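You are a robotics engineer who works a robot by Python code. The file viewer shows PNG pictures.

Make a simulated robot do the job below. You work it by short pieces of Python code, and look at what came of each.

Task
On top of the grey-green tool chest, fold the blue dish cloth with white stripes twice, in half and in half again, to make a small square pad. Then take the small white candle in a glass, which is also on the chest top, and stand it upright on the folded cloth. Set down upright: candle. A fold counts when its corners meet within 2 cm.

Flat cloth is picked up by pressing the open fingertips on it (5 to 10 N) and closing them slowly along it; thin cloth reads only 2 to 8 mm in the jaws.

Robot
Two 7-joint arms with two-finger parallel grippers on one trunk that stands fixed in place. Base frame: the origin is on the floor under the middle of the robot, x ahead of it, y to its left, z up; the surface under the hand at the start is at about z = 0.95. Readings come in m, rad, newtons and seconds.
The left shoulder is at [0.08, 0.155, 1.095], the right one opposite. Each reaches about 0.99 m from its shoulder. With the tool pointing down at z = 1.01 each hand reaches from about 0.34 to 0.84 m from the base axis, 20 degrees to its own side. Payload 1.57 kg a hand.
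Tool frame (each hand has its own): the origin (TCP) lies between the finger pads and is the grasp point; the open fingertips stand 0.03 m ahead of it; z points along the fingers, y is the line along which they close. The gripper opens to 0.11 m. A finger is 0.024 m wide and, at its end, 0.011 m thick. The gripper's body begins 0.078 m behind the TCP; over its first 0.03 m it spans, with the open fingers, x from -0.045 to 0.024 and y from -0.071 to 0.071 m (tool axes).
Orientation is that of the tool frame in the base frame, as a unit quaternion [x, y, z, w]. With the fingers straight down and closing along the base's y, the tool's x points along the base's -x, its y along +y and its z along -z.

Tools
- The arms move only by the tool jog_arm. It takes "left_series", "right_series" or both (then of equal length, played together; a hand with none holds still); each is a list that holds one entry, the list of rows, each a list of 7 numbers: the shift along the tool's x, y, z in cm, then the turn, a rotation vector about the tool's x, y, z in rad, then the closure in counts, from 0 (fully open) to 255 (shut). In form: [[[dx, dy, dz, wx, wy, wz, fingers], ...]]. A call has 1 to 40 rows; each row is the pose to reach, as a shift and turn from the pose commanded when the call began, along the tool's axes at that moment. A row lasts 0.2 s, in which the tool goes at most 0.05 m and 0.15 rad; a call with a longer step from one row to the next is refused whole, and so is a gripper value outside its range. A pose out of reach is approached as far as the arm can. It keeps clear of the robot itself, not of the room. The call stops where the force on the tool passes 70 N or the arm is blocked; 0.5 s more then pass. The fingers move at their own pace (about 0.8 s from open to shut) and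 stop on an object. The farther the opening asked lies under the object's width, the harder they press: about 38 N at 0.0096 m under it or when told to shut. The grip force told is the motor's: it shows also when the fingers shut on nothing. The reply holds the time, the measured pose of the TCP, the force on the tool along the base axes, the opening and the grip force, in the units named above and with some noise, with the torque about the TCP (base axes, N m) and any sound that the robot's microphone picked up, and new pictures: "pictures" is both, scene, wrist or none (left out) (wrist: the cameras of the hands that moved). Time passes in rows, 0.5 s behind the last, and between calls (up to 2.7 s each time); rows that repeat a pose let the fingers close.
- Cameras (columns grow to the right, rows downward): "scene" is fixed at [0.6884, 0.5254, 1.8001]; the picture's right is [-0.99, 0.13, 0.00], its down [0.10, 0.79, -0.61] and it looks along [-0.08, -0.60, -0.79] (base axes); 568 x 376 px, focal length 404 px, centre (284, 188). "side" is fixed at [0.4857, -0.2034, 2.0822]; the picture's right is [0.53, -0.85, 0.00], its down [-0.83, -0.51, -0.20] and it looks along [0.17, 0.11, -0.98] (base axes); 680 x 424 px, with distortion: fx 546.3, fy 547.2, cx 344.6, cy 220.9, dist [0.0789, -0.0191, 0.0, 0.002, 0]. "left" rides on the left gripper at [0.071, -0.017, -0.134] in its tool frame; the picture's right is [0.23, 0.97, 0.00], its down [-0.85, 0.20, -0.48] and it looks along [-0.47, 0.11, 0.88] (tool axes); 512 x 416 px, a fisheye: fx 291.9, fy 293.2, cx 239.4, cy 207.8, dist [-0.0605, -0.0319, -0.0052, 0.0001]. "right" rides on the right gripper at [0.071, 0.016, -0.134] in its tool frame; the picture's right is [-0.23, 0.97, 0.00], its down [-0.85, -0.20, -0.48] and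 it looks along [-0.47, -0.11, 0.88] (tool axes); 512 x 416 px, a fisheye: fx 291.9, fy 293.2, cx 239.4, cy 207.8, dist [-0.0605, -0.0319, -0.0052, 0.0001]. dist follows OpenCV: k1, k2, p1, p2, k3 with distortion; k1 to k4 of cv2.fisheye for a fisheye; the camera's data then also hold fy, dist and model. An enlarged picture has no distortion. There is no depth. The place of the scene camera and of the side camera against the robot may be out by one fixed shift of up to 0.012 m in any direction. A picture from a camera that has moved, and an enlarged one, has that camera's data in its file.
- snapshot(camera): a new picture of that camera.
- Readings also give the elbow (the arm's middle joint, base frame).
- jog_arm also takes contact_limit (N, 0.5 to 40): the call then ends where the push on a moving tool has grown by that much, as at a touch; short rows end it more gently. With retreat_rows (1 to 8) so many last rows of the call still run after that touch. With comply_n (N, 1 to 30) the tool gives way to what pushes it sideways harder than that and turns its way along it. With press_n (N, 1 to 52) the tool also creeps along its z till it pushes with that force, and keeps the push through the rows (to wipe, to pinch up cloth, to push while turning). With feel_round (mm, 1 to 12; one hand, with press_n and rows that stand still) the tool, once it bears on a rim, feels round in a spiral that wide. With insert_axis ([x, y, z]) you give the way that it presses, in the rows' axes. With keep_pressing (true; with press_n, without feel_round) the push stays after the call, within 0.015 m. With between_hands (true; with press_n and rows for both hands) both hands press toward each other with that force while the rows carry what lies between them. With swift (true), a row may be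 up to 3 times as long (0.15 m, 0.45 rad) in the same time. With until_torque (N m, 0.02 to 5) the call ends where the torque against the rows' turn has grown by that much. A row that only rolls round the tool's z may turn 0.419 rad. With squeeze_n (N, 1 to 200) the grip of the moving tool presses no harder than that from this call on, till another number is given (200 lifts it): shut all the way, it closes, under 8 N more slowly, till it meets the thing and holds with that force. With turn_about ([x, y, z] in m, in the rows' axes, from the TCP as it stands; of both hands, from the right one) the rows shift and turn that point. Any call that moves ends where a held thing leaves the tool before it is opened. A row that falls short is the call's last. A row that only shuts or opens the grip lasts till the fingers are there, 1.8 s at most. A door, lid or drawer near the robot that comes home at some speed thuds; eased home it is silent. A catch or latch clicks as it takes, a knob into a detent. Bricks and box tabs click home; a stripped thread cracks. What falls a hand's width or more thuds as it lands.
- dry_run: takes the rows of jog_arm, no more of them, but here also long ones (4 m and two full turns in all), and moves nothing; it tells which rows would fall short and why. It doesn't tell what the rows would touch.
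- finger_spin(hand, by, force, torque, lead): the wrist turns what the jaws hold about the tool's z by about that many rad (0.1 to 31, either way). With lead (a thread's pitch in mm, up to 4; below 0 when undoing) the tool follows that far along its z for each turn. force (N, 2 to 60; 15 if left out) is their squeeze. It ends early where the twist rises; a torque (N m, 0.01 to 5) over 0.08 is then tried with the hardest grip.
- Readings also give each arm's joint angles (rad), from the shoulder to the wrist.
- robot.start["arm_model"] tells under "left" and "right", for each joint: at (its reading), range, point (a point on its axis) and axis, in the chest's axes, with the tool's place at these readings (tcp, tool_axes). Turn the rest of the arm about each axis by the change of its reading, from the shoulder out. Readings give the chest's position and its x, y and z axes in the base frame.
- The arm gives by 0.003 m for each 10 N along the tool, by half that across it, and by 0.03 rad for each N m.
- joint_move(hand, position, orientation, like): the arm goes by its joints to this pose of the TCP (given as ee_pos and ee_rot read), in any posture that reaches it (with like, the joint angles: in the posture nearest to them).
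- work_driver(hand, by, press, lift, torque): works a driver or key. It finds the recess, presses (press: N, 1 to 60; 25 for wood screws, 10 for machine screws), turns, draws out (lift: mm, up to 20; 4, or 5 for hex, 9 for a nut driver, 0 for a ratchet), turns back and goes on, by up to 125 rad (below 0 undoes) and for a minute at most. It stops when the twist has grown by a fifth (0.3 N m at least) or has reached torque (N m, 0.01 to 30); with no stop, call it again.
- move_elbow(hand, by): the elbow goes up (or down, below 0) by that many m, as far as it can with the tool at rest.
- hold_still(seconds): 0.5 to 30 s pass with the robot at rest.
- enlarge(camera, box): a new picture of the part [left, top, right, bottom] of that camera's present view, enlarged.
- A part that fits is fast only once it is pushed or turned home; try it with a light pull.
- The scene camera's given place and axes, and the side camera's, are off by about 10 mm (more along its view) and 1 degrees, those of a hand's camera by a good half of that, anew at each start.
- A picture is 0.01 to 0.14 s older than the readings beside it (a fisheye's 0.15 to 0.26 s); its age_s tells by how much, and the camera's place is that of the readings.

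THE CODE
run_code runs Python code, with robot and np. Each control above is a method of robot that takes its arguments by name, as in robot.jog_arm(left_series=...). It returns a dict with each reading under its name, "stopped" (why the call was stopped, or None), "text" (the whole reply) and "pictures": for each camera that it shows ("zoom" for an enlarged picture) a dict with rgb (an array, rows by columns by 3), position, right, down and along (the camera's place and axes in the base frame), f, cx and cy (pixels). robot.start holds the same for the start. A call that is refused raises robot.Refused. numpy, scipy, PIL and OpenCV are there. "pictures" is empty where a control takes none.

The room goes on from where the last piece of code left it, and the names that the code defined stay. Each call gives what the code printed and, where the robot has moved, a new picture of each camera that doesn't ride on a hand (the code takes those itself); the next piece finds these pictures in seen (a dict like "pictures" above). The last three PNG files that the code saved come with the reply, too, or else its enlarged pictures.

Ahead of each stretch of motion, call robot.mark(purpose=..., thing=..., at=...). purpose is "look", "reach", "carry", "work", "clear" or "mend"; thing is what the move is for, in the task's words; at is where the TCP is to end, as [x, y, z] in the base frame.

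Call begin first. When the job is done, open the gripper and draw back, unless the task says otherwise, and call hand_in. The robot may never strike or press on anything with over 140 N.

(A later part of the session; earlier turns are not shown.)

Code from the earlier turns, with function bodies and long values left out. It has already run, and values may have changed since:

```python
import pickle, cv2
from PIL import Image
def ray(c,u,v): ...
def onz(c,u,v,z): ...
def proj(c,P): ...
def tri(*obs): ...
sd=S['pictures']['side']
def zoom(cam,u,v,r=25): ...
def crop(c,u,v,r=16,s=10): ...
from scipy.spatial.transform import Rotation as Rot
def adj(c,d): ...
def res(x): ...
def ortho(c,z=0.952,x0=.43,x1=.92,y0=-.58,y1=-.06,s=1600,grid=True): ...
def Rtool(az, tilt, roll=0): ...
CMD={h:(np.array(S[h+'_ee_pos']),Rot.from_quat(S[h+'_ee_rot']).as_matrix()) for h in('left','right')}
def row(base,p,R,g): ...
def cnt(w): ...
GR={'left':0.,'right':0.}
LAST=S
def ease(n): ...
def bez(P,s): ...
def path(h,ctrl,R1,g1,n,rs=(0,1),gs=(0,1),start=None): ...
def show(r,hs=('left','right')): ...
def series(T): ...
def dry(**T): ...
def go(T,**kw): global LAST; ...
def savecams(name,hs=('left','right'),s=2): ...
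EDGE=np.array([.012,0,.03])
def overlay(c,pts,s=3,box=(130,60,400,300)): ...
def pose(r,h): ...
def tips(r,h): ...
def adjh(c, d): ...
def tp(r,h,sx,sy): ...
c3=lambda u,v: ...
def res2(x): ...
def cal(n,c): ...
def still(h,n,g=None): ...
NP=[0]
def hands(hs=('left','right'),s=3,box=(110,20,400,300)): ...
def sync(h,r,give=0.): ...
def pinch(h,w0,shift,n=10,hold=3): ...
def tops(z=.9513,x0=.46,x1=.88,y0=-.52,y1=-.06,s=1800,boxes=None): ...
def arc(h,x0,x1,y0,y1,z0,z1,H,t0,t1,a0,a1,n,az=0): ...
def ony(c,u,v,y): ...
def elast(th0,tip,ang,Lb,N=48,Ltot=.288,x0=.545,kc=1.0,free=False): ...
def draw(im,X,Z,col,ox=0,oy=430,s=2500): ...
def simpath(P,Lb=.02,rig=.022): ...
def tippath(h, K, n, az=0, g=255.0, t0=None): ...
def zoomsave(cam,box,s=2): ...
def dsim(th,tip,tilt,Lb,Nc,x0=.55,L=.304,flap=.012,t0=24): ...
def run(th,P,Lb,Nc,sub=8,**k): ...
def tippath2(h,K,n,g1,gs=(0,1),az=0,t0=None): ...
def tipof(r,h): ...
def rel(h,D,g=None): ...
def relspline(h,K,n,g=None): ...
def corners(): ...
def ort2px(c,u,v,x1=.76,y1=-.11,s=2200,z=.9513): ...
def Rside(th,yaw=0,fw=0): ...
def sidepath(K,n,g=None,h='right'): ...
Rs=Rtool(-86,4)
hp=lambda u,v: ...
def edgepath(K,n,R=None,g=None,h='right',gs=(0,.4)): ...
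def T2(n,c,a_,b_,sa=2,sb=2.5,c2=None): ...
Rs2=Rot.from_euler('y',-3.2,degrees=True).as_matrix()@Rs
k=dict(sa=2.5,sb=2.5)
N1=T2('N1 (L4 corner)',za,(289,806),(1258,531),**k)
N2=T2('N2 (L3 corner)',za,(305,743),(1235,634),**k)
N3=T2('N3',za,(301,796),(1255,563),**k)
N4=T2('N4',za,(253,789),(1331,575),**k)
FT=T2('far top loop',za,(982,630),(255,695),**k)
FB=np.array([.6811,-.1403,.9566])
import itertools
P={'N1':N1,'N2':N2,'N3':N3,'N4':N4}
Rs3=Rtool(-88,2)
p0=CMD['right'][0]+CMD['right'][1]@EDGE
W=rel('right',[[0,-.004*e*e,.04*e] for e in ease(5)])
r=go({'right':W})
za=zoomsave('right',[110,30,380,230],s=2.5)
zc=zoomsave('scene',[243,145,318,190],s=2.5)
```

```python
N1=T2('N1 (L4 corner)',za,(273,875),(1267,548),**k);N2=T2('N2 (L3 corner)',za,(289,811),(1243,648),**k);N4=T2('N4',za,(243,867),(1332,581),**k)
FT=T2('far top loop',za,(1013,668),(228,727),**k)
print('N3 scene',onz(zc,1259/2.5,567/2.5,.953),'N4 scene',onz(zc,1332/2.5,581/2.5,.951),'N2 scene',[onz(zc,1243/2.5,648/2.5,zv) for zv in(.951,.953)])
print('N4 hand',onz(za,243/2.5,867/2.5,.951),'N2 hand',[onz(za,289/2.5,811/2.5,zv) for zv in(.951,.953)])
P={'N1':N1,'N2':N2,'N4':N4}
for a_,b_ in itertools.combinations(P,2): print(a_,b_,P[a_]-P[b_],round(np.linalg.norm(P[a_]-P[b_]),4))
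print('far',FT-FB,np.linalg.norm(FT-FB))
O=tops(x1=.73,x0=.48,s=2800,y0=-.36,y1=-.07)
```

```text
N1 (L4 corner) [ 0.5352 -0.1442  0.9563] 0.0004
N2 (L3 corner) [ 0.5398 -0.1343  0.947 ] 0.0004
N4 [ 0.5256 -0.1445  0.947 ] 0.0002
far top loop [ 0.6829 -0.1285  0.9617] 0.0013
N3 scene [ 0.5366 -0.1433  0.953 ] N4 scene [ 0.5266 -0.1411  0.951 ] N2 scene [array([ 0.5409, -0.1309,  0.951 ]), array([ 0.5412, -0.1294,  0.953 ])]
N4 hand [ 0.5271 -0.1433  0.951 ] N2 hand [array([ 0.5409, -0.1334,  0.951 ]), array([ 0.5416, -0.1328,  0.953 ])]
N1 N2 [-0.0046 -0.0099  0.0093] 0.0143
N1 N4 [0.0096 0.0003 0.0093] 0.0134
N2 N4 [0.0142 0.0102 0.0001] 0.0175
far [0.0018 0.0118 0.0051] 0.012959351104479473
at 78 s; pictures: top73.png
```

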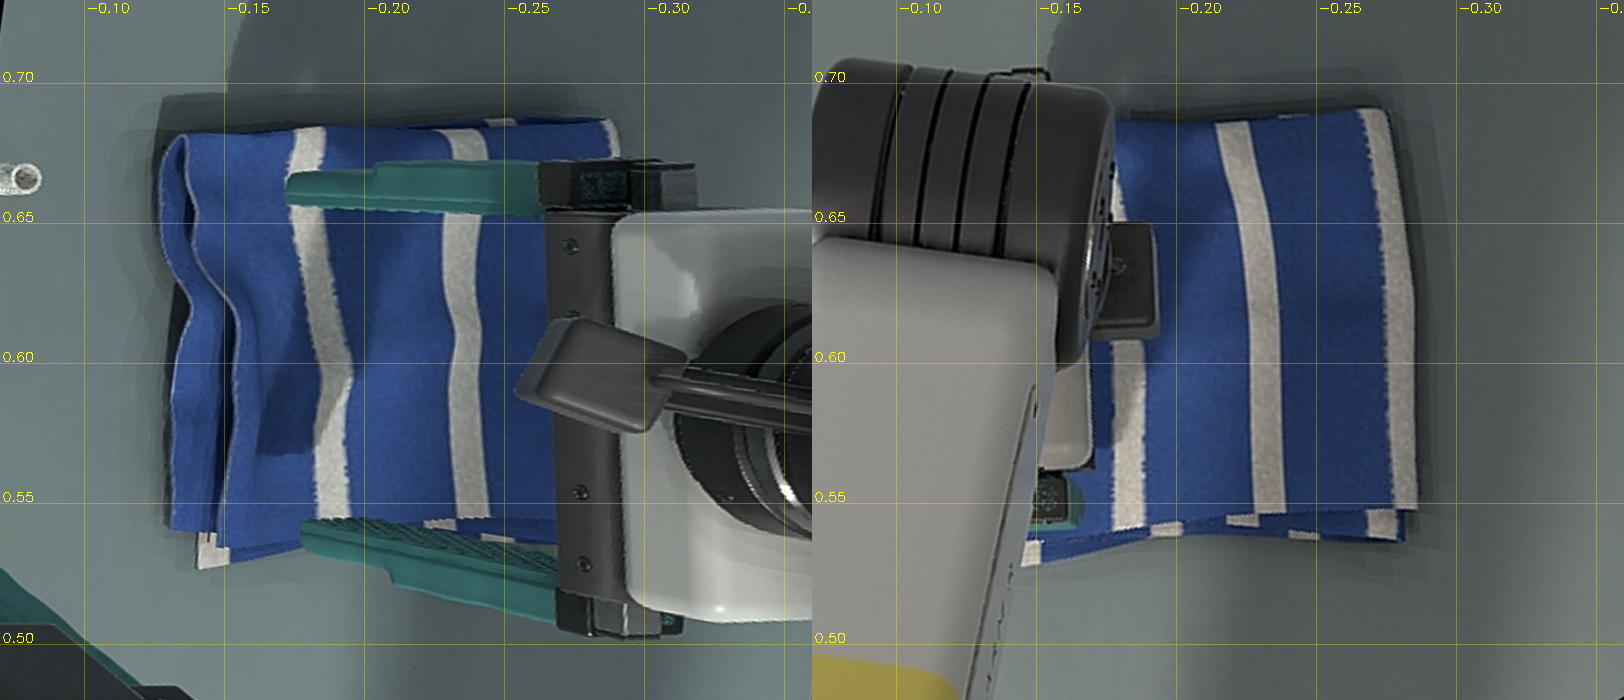

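```python
c1=cal('scene',robot.enlarge(camera='scene',box=[185,262,279,324])['pictures']['zoom'])
c2=cal('side',robot.enlarge(camera='side',box=[210,88,323,158])['pictures']['zoom'])
def circ(c,r,n=60):
    a=np.linspace(0,2*np.pi,n,endpoint=False);return np.array(c)+np.stack([r*np.cos(a),r*np.sin(a),0*a],1)
def cand(C,ztop,rt,rb,cs,s=1.5):
    ims=[]
    for c in cs:
        im=cv2.resize(c['rgb'],None,fx=s,fy=s,interpolation=cv2.INTER_CUBIC)
        for P,col in((circ([*C,ztop],rt),(255,0,0)),(circ([*C,.9493],rb),(0,255,0))):
            for u,v in proj(c,P): cv2.circle(im,(int(u*s),int(v*s)),1,col,-1)
        ims.append(im)
    Hh=max(i.shape[0] for i in ims);NP[0]+=1
    Image.fromarray(np.hstack([np.pad(i,((0,Hh-i.shape[0]),(0,0),(0,0))) for i in ims])).save(f'c{NP[0]}.png')
P,e=tri((c1,258,156),(cal('side',sd),264.3,120));print(P,e)
cand(P[:2],P[2],.028,.026,[c1,c2])
```

```text
[0.7595 0.1753 1.0079] [np.float64(0.0014217080361045701), np.float64(0.0014217080361047087)]
at 78 s; pictures: c74.png
```

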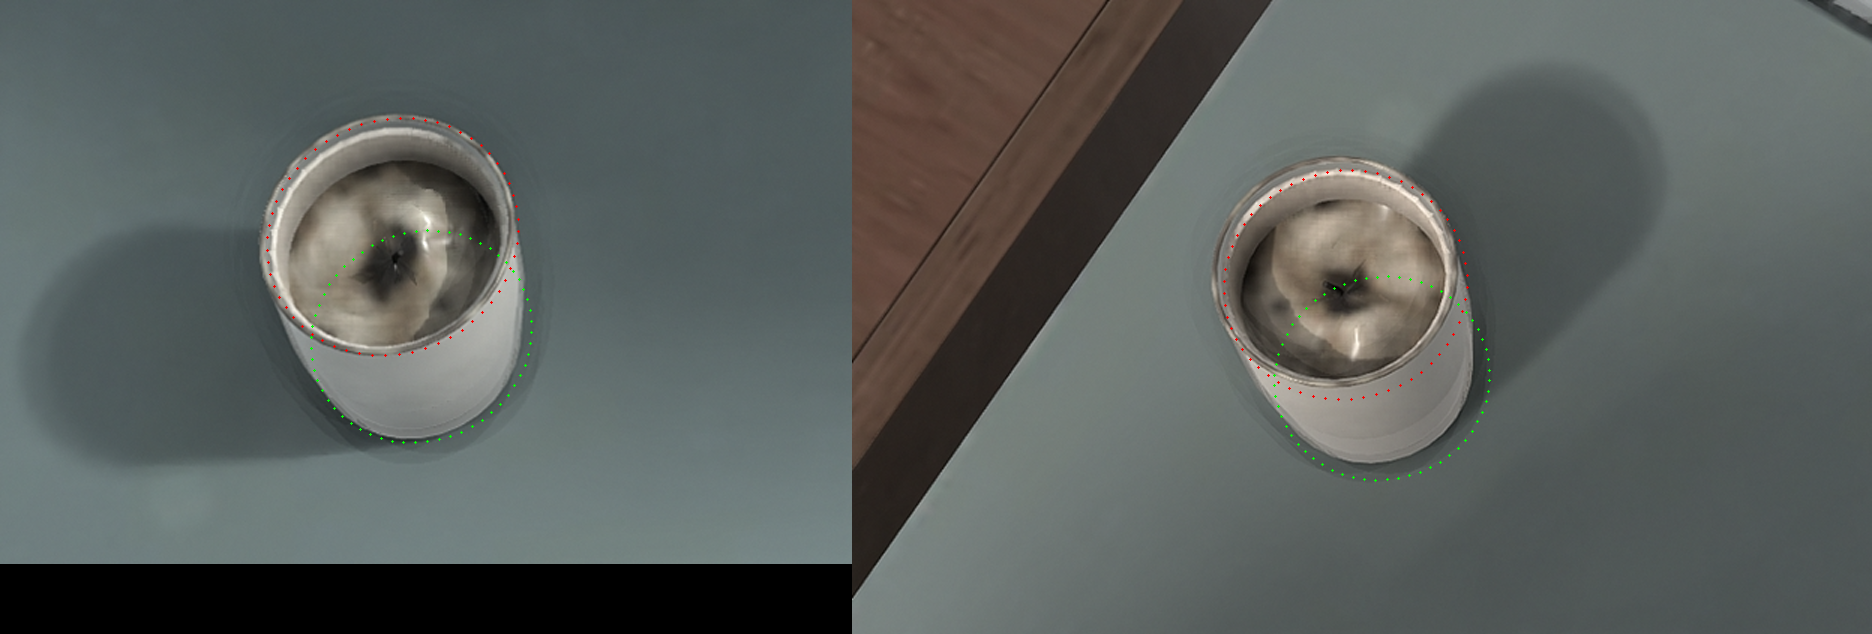

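```python
Rc_=Rtool(0,15);CC=np.array([.761,.1765,.993]);GP=np.array([0,0,.012])
pc=CC-Rc_@GP
TL=path('left',[[.66,.165,1.14],pc-.11*Rc_[:,2],pc],Rc_,cnt(.09),15,rs=(0,.6))
TR=path('right',[[.60,-.17,1.11],[.56,-.33,1.14],[.52,-.43,1.14]],CMD['right'][1],GR['right'],15)
print(np.array([w[0] for w in TL]))
d=robot.dry_run(**series({'left':TL,'right':TR}))['text'];print(d)
if 'short' not in d:
    robot.mark(purpose='reach',thing='small white candle in a glass',at=pc.tolist())
    r=go({'left':TL,'right':TR})
    H11=hands(('left',),s=2.5,box=(40,60,480,330));O=tops(x1=.73,x0=.48,s=2800,y0=-.36,y1=-.07);zs=zoomsave('scene',[180,230,300,325])
```

```text
[[0.5527 0.1113 1.1107]
 [0.5606 0.1152 1.1127]
 [0.5735 0.1214 1.1156]
 [0.5911 0.1294 1.1187]
 [0.6128 0.1387 1.1209]
 [0.6377 0.1485 1.1206]
 [0.6643 0.1578 1.116 ]
 [0.6904 0.1655 1.1053]
 [0.7129 0.1709 1.0886]
 [0.7301 0.174  1.0684]
 [0.742  0.1756 1.048 ]
 [0.7497 0.1762 1.03  ]
 [0.7545 0.1764 1.0162]
 [0.7571 0.1765 1.0075]
 [0.7579 0.1765 1.0046]]
every row is in reach
t 82.3 stopped None
left p [0.7613 0.1768 1.0056] cmd [0.7579 0.1765 1.0046] rot err [-0.0037  0.0012 -0.0025] F [-0.5, 0.3, -0.6] T [-0.01, 0.03, -0.04] w 0.0896 gf 0.0 q [-0.021, 0.714, -0.03, 1.325, -0.176, 0.845, 0.077] elbow [0.368, 0.1923, 1.3616]
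right p [ 0.5209 -0.4317  1.1402] cmd [ 0.52 -0.43  1.14] rot err [-0.0004 -0.0008 -0.0009] F [-0.4, 0.7, -0.2] T [0.02, 0.02, 0.02] w 0.1054 gf 0.0 q [-0.141, 0.339, -0.801, 1.539, 0.091, 1.243, 0.895] elbow [0.2383, -0.2137, 1.4477]
at 82 s; pictures: scene, side, hands75.png, top76.png, z77.png
```

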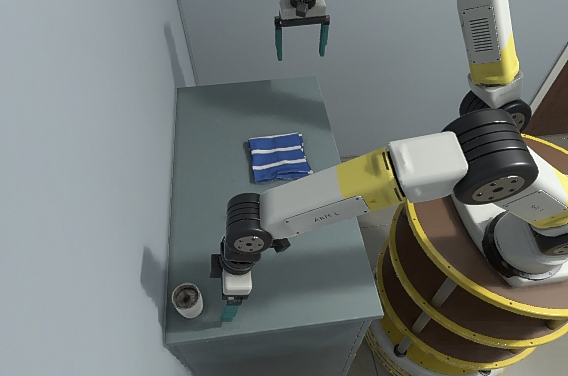

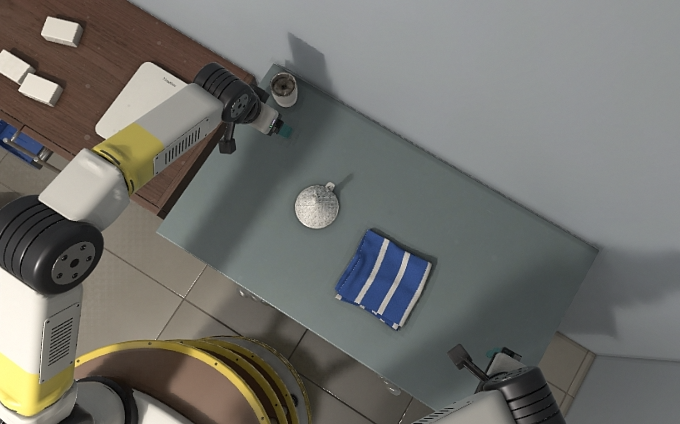

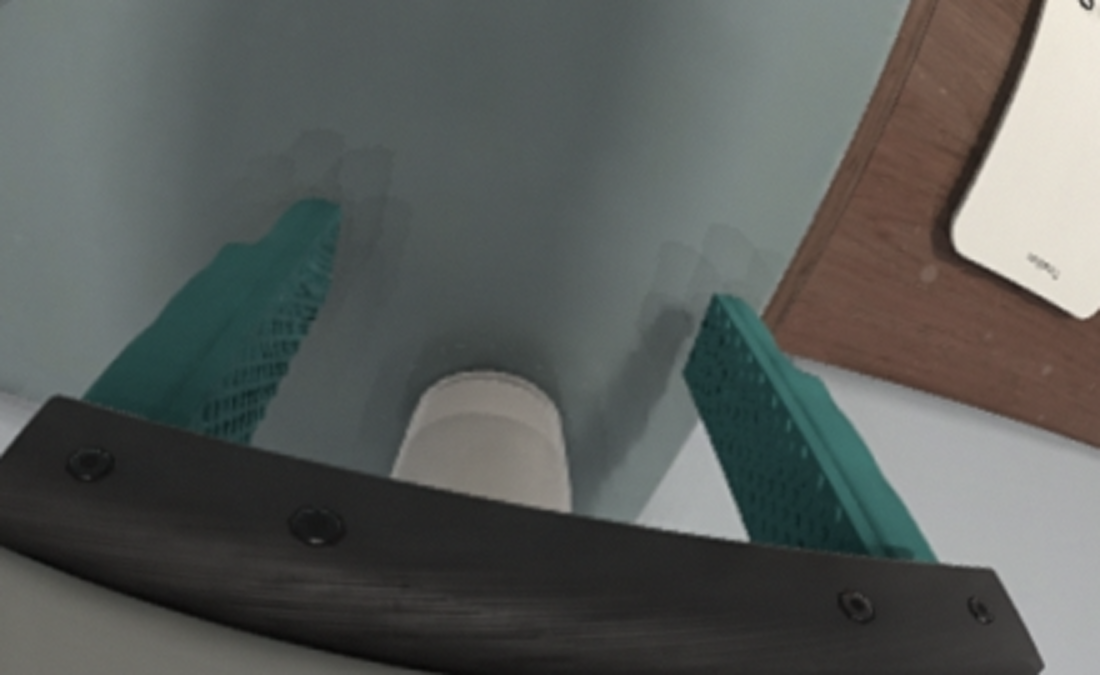

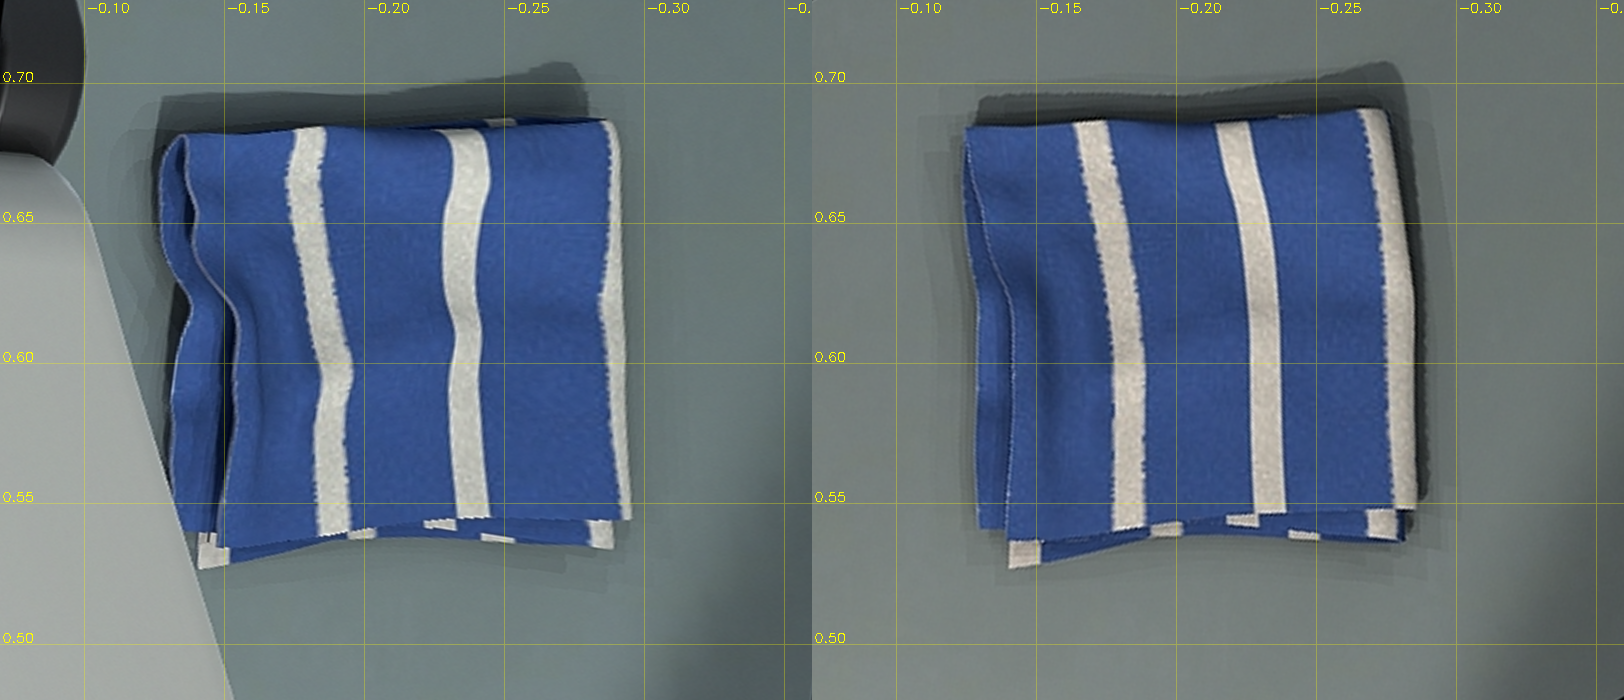

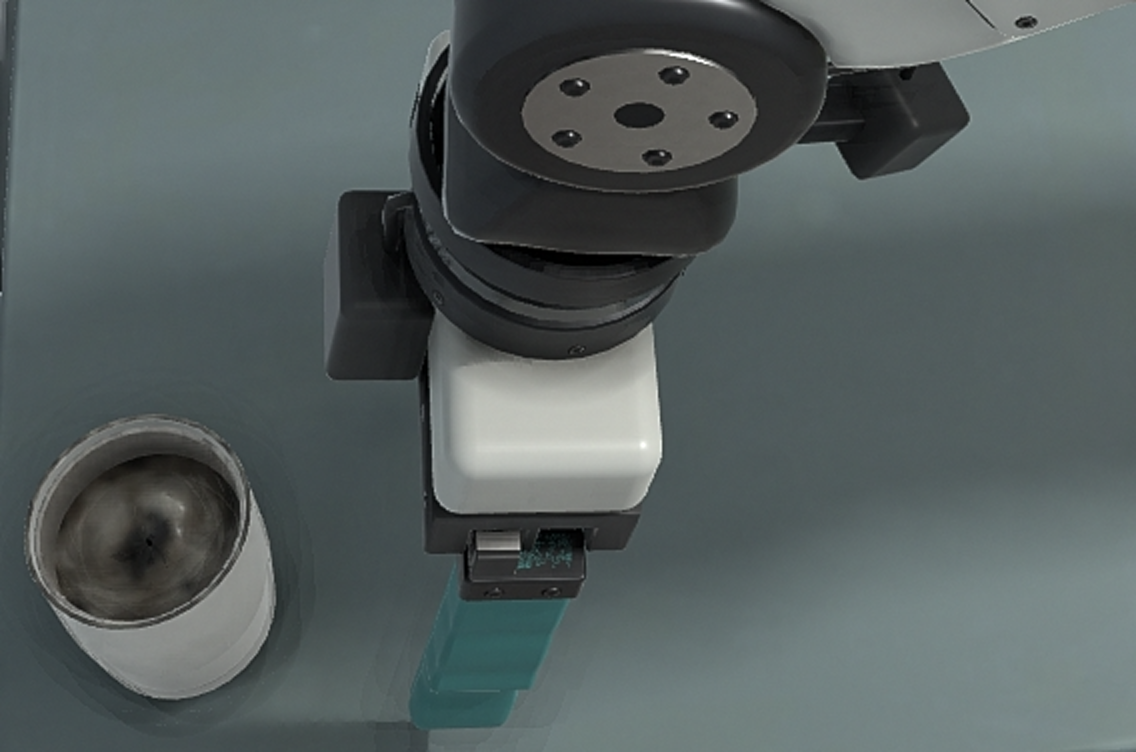

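```python
print(LAST['text'])
c1=cal('scene',robot.enlarge(camera='scene',box=[143,268,237,330])['pictures']['zoom'])
c2=cal('side',robot.enlarge(camera='side',box=[228,55,341,125])['pictures']['zoom'])
P,e=tri((zs,139/2,521/2),(cal('side',sd),283.5,85));print(P,e)
P1=onz(zs,139/2,521/2,1.011);print(P1)
cand(P1[:2],1.011,.0285,.025,[c1,c2])
```

```text
time: 82.3
left_ee_pos: [0.7613, 0.1768, 1.0056]
left_ee_rot: [0.001, 0.992, -0.002, 0.13]
left_contact_force: [-0.5, 0.3, -0.6]
left_ft_torque: [-0.01, 0.03, -0.04]
left_width: 0.0896
left_finger_force: 0.0
left_joint angles: [-0.021, 0.714, -0.03, 1.325, -0.176, 0.845, 0.077]
left_elbow: [0.368, 0.1923, 1.3616]
right_ee_pos: [0.5209, -0.4317, 1.1402]
right_ee_rot: [0.695, 0.719, -0.012, 0.013]
right_contact_force: [-0.4, 0.7, -0.2]
right_ft_torque: [0.02, 0.02, 0.02]
right_width: 0.1054
right_finger_force: 0.0
right_joint angles: [-0.141, 0.339, -0.801, 1.539, 0.091, 1.243, 0.895]
right_elbow: [0.2383, -0.2137, 1.4477]
left joints allow a turn about the tool's z of: [3.491, -3.665]
right joints allow a turn about the tool's z of: [2.967, -4.189]
chest position: [0.0849, -0.0004, 1.0939]
chest axes: [[1.0, 0.0, -0.0035], [0.0, 1.0, 0.0004], [0.0035, -0.0004, 1.0]]
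[0.8437 0.1825 1.0111] [np.float64(0.0005146856490631655), np.float64(0.0005146856490631412)]
[0.8442 0.1823 1.011 ]
at 82 s; pictures: c78.png
```

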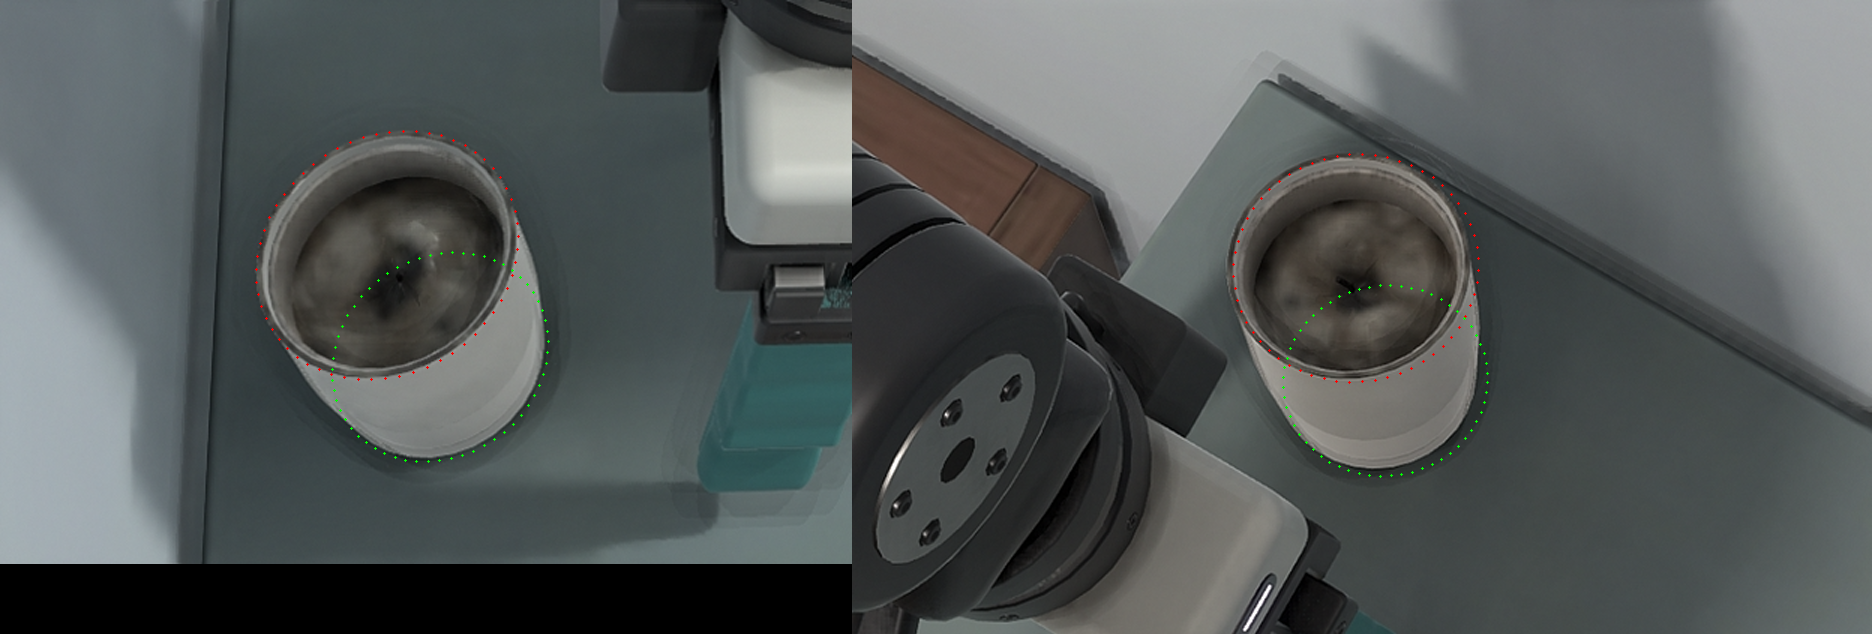

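```python
Rc_=Rtool(0,22);CC=np.array([.8435,.183,.993])
pc=CC-Rc_@GP
TL=path('left',[[.79,.183,1.006],pc],Rc_,cnt(.09),8,rs=(0,.8))
d=robot.dry_run(**series({'left':TL}))['text'];print(d)
if 'short' not in d:
    robot.mark(purpose='reach',thing='small white candle in a glass',at=pc.tolist())
    r=go({'left':TL})
    H11=hands(('left',),s=2.5,box=(40,60,480,330));zs=zoomsave('scene',[140,240,260,335])
    p,R=pose(r,'left');print(p+R@GP)
```

```text
every row is in reach
t 84.4 stopped None
left p [0.84   0.1826 1.0037] cmd [0.839  0.183  1.0041] rot err [-0.0016 -0.0026 -0.0023] F [-0.6, -0.7, -0.7] T [0.01, -0.02, 0.0] w 0.0896 gf 0.0 q [0.002, 0.867, -0.017, 1.054, -0.169, 0.833, 0.044] elbow [0.4056, 0.1928, 1.3161]
[0.8445 0.1826 0.9926]
at 84 s; pictures: scene, side, hands79.png, z80.png
```

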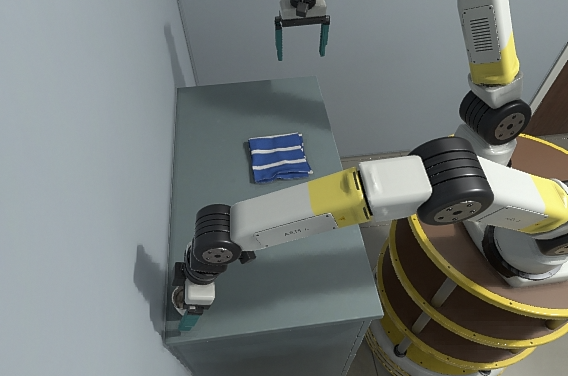

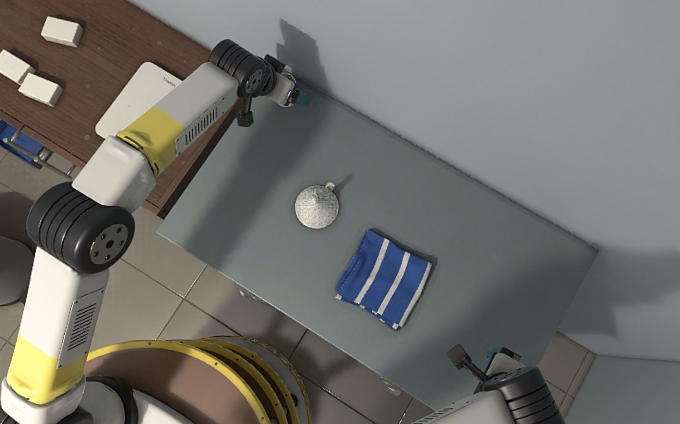

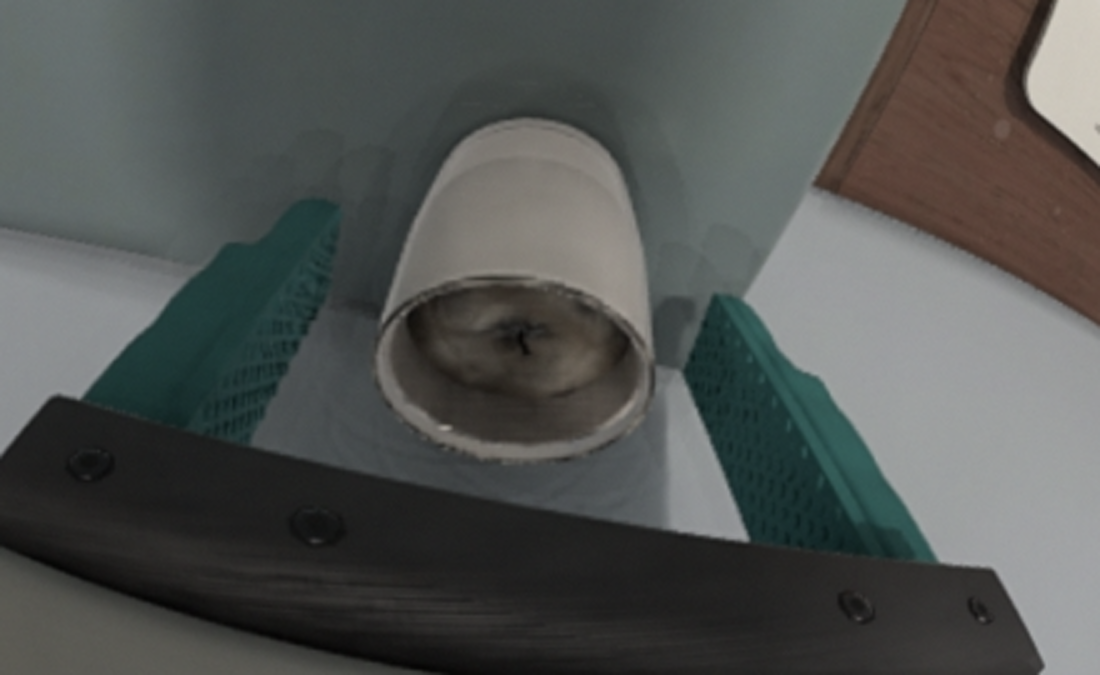

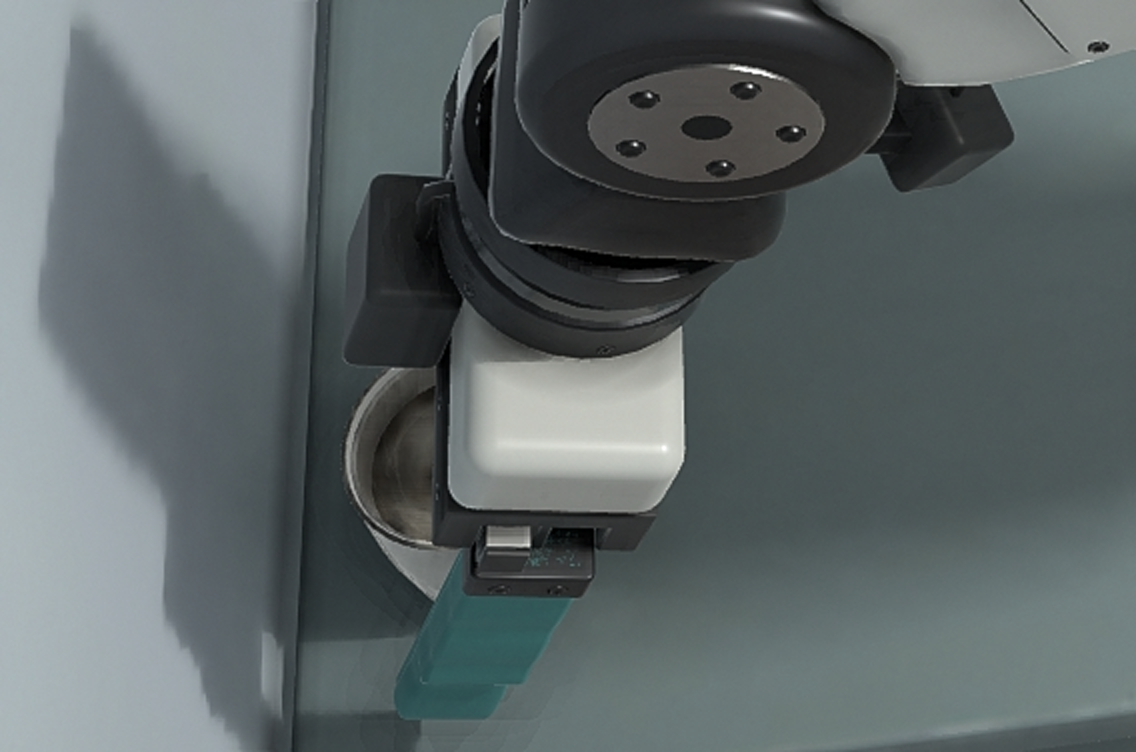

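```python
robot.mark(purpose='reach',thing='small white candle in a glass',at=CMD['left'][0].tolist())
r=go({'left':still('left',1,255.)},squeeze_n=20)
print(r['text'][:400])
PAD=np.array([.612,-.206])
Rp=Rtool(-20,22)
hover=np.array([*PAD,.993+.035])-Rp@GP
W=path('left',[pc+[-.005,0,.12],[.56,.16,1.14],[.55,-.10,1.15],hover+[0,0,.075],hover],Rp,255.,22,rs=(.15,.85))
Cs=np.array([p+R@GP for p,R,g in W]);print(np.c_[Cs,np.linalg.norm(Cs[:,:2]-[.665,-.008],axis=1),Cs[:,2]-.0437-.9493])
dry(left=W)
H11=hands(('left',),s=2.5,box=(40,60,480,330))
```

```text
t 86.3 stopped None
left p [0.8402 0.1826 1.0042] cmd [0.839  0.183  1.0041] rot err [-0.0012 -0.0045 -0.0043] F [0.3, -1.5, 2.8] T [-0.02, 0.04, 0.0] w 0.0552 gf 18.8 q [0.0, 0.866, -0.019, 1.058, -0.171, 0.827, 0.045] elbow [0.4031, 0.1914, 1.3153]
time: 86.3
left_ee_pos: [0.8402, 0.1826, 1.0042]
left_ee_rot: [0.002, 0.981, -0.001, 0.193]
left_contact_force: [0.3, -1.5, 2.8]
left_mean force: [0.08, -0.02, 0.39]
left_ft_torque: [-0.02, 0.04, 0.0]
left_width: 0.0552
left_finger_force: 18.8
left_joint angles: [0.0, 0.866, -0.019, 1.058, -0.171, 0.827, 0.045]
left_elbow: [0.4031, 0.1914, 1.3153]
right_ee_pos: [0.52, -0.4313, 1.1383]
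right_ee_rot
[[ 0.8433  0.183   0.9961  0.2613  0.0031]
 [ 0.8419  0.1829  1.0051  0.2602  0.0121]
 [ 0.8368  0.1823  1.0192  0.2564  0.0262]
 [ 0.8257  0.1803  1.0363  0.2475  0.0433]
 [ 0.8075  0.1758  1.0538  0.2326  0.0608]
 [ 0.7832  0.1676  1.0701  0.2117  0.0771]
 [ 0.7547  0.1546  1.0843  0.1857  0.0913]
 [ 0.724   0.1362  1.0962  0.1558  0.1032]
 [ 0.6932  0.112   1.1056  0.1233  0.1126]
 [ 0.6644  0.0821  1.1124  0.0901  0.1194]
 [ 0.6395  0.0474  1.1166  0.061   0.1236]
 [ 0.6198  0.0093  1.1181  0.0484  0.1251]
 [ 0.6059 -0.0304  1.1169  0.0632  0.1239]
 [ 0.5979 -0.0697  1.1131  0.0912  0.1201]
 [ 0.5949 -0.1068  1.1065  0.1212  0.1135]
 [ 0.5961 -0.14    1.0971  0.1489  0.1041]
 [ 0.6    -0.1675  1.0849  0.1722  0.0919]
 [ 0.6051 -0.1878  1.0701  0.1895  0.0771]
 [ 0.6093 -0.1999  1.0541  0.1998  0.0611]
 [ 0.6114 -0.2048  1.0401  0.204   0.0471]
 [ 0.612  -0.2059  1.0311  0.2049  0.0381]
 [ 0.612  -0.206   1.028   0.205   0.035 ]]
every row is in reach
at 86 s; pictures: scene, side, hands81.png
```

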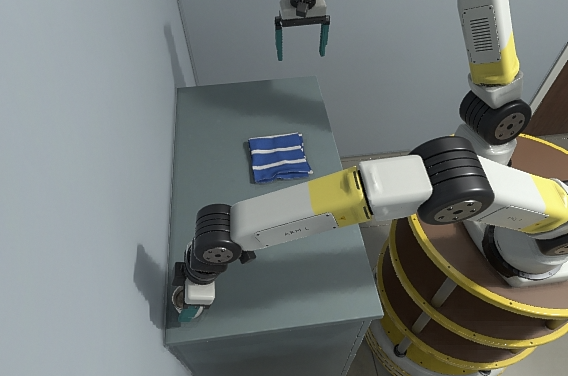

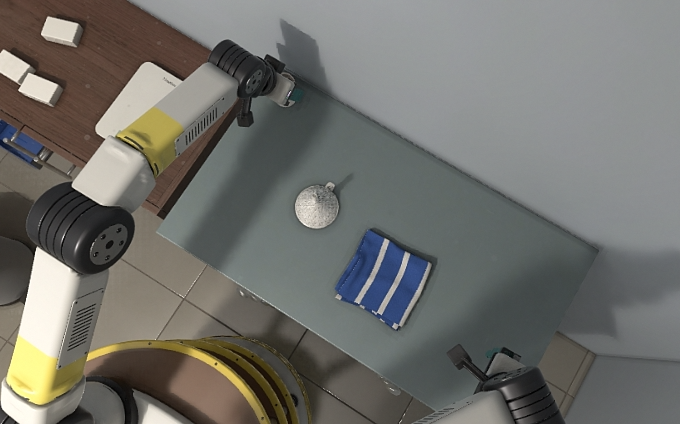

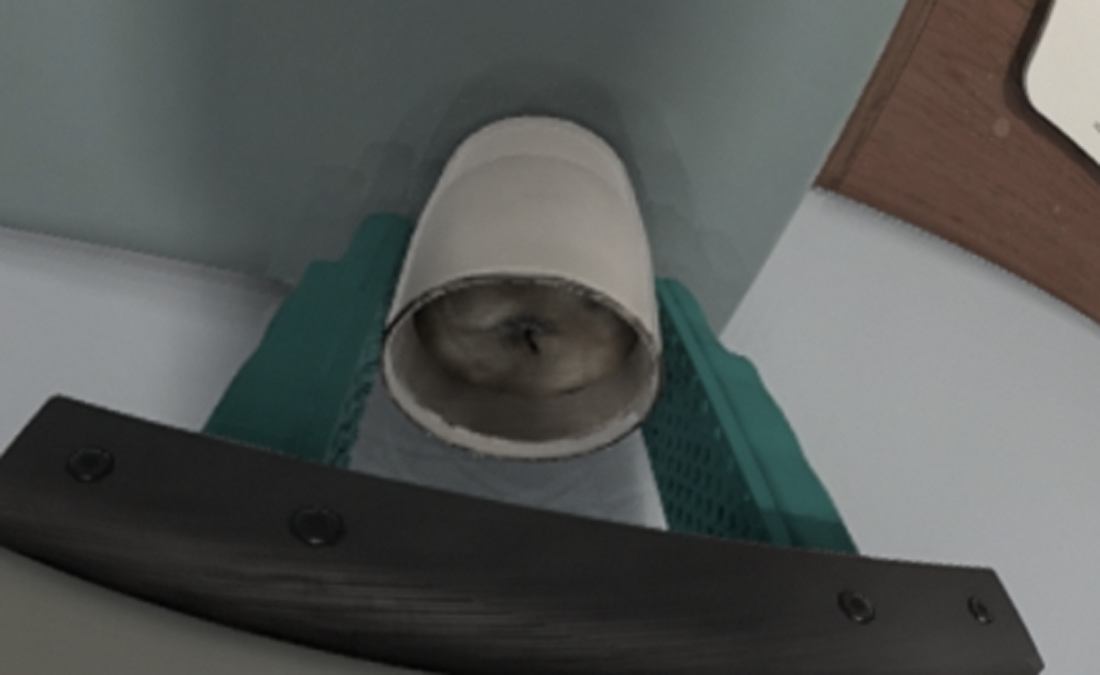

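```python
W=path('left',[pc+[-.005,0,.12],[.53,.17,1.14],[.52,-.09,1.15],hover+[0,0,.075],hover],Rp,255.,23,rs=(.15,.85))
Cs=np.array([p+R@GP for p,R,g in W]);print(np.linalg.norm(Cs[:,:2]-[.665,-.008],axis=1).min())
d=robot.dry_run(**series({'left':W}))['text'];print(d)
if 'short' not in d:
    robot.mark(purpose='carry',thing='small white candle in a glass',at=(hover-[0,0,.031]).tolist())
    r=go({'left':W})
    H12=hands(('left',),s=2.5,box=(40,0,480,330));zs=zoomsave('scene',[225,95,345,200])
```

```text
0.06999113349760501
every row is in reach
t 91.3 stopped None
left p [ 0.6083 -0.2054  1.0377] cmd [ 0.6078 -0.2045  1.0391] rot err [-0.0046 -0.0016 -0.0081] F [-0.4, 0.1, -1.2] T [-0.01, -0.03, -0.02] w 0.055 gf 19.1 q [-0.627, 0.627, 0.068, 1.595, -0.443, 0.689, 0.602] elbow [0.2895, 0.0515, 1.411]
at 91 s; pictures: scene, side, hands82.png, z83.png
```

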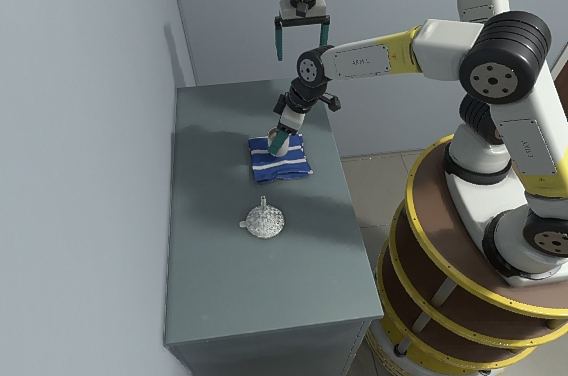

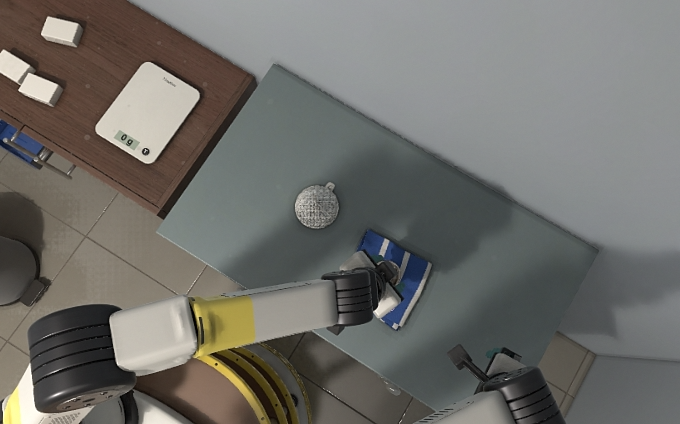

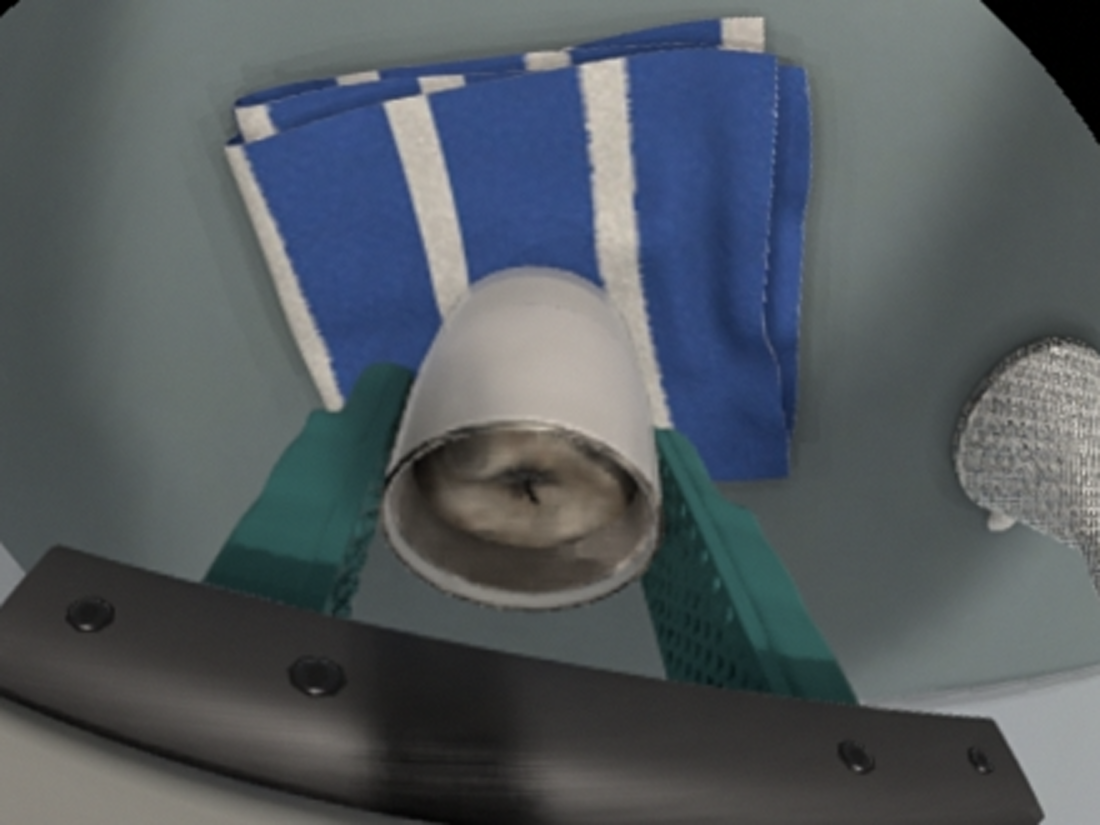

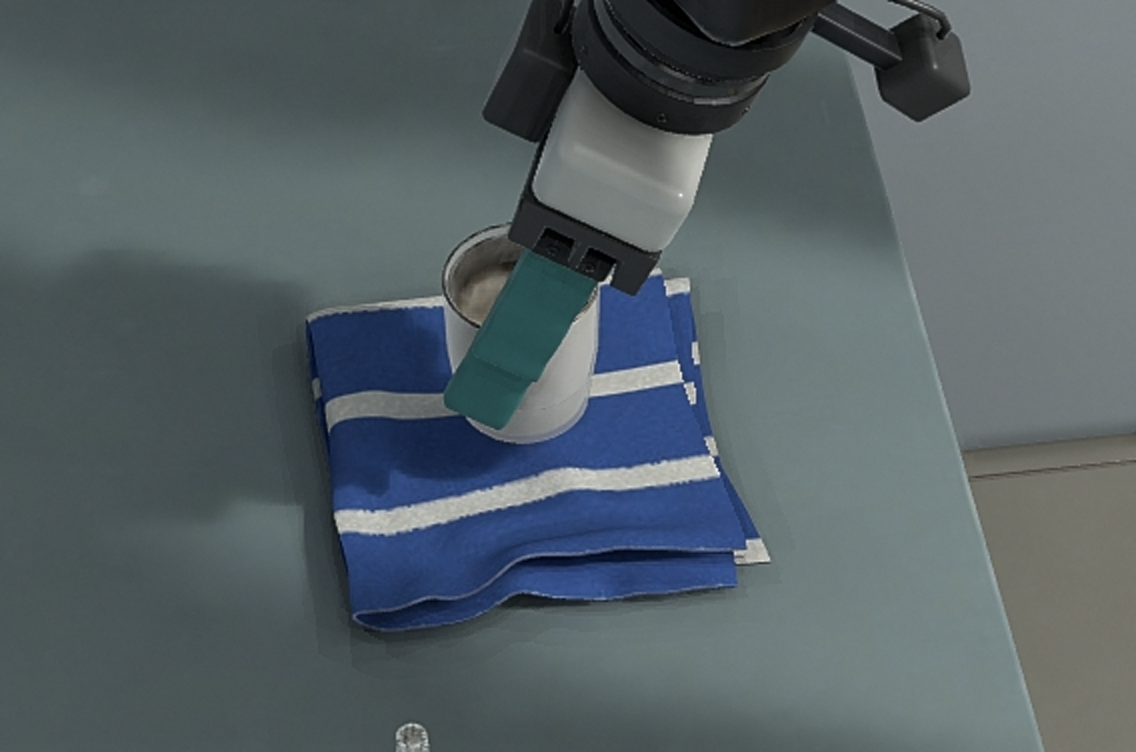

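```python
W=rel('left',[[0,0,-d] for d in(.005,.010,.015,.020,.024,.0265,.0285,.030,.0315,.033)])
robot.mark(purpose='carry',thing='small white candle in a glass',at=(hover-[0,0,.030]).tolist())
r=go({'left':W},contact_limit=2.5)
print(r['text'][:300])
zs=zoomsave('scene',[235,115,325,190])
```

```text
t 94.0 stopped stopped in row 10 (left hand): the force on the tool changed by as much as was asked; the commanded pose now lies on the row's line, as far along as the tool got
left p [ 0.6085 -0.2053  1.0089] cmd [ 0.6078 -0.2045  1.0061] rot err [-0.0046 -0.0016 -0.0081] F [0.4, 0.3, 0.6] T [-0.04, -0.03, 0.0] w 0.055 gf 18.6 q [-0.634, 0.66, 0.045, 1.63, -0.463, 0.62, 0.628] elbow [0.2969, 0.0409, 1.4044]
time: 94.0
left_ee_pos: [0.6085, -0.2053, 1.0089]
left_ee_rot: [0.174, 0.966, -0.036, 0.189]
left_contact_force: [0.4, 0.3, 0.6]
left_ft_torque: [-0.04, -0.03, 0.0]
left_width: 0.055
left_finger_force: 18.6
left_joint angles: [-0.634, 0.66, 0.045, 1.63, -0.463, 0.62, 0.628]
left_elbow: [0.2969, 0.04
at 94 s; pictures: scene, side, z84.png
```

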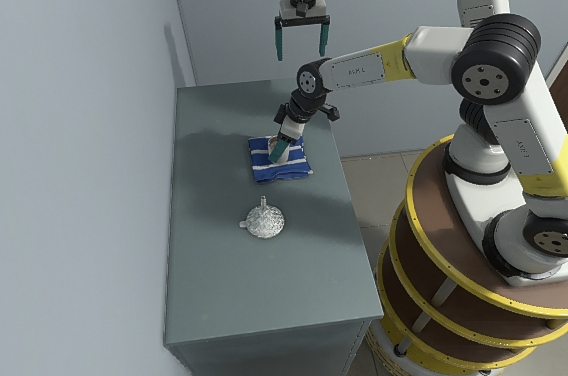

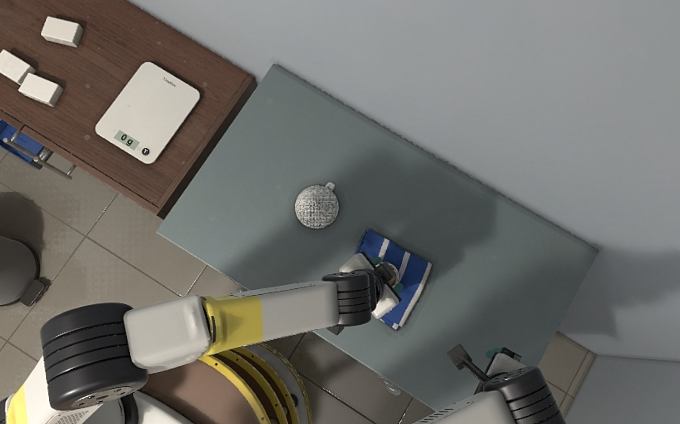

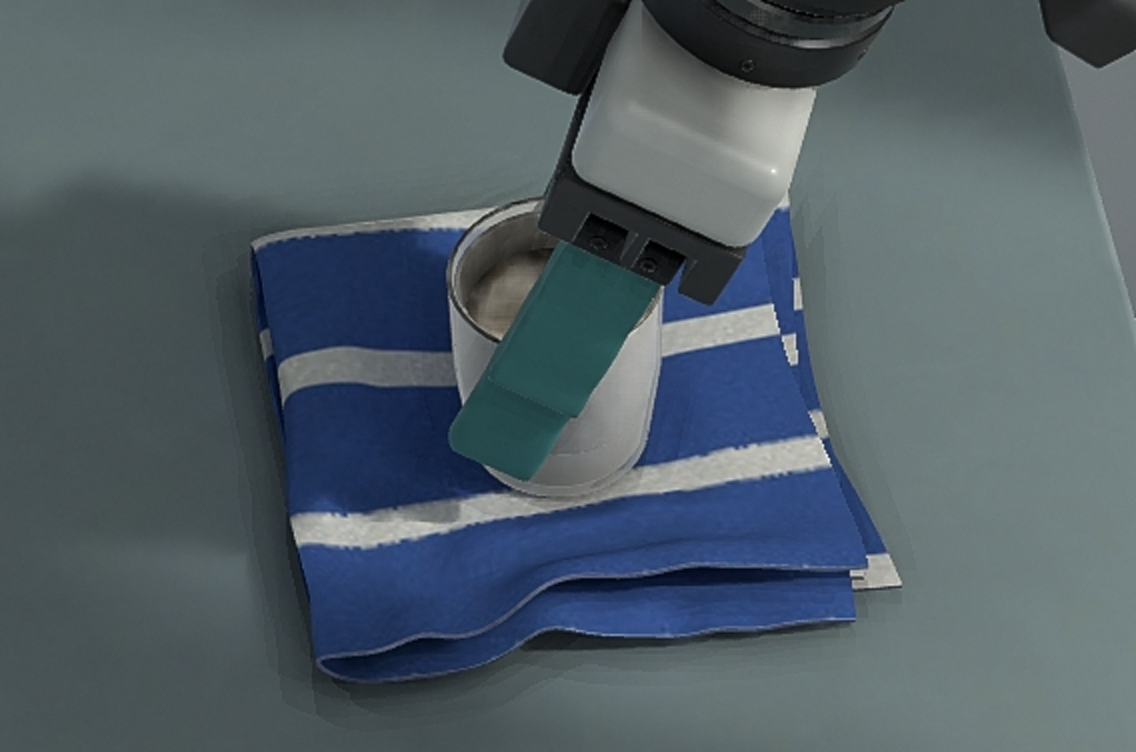

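```python
sync('left',LAST,0)
p,R=CMD['left']
robot.mark(purpose='clear',thing='small white candle in a glass',at=[.49,.03,1.16])
r=go({'left':still('left',1,cnt(.09))})
print(r['left_width'])
if r['left_width']>.08:
    W=path('left',[p-.12*R[:,2],[.52,-.14,1.17],[.49,.03,1.16]],R,cnt(.09),13)
    r=go({'left':W})
    print(r['text'][-300:])
    O=tops(x1=.73,x0=.48,s=2800,y0=-.36,y1=-.07);zs=zoomsave('scene',[235,115,325,190])
```

```text
t 94.7 stopped None
left p [ 0.6088 -0.2059  1.0085] cmd [ 0.6085 -0.2053  1.0089] rot err [-0.0046 -0.0016 -0.0081] F [-0.3, 0.1, 0.8] T [-0.01, -0.01, 0.01] w 0.09 gf 0.2 q [-0.635, 0.66, 0.045, 1.63, -0.463, 0.623, 0.628] elbow [0.2989, 0.0407, 1.4047]
0.09
t 98.2 stopped None
left p [0.4911 0.0313 1.1578] cmd [0.49 0.03 1.16] rot err [-0.0046 -0.0016 -0.0081] F [-0.2, -0.2, 0.3] T [0.01, -0.01, 0.01] w 0.09 gf 0.0 q [-0.389, -0.045, 0.01, 2.082, -0.218, 0.785, 0.147] elbow [0.0978, 0.2104, 1.4836]
e: 0.0
right_joint angles: [-0.141, 0.34, -0.801, 1.538, 0.091, 1.243, 0.897]
right_elbow: [0.2401, -0.2148, 1.4519]
left joints allow a turn about the tool's z of: [3.142, -2.793]
chest position: [0.0828, -0.0009, 1.0948]
chest axes: [[1.0, 0.0, -0.0026], [0.0, 1.0, 0.0006], [0.0026, -0.0006, 1.0]]
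at 98 s; pictures: scene, side, top85.png, z86.png
```

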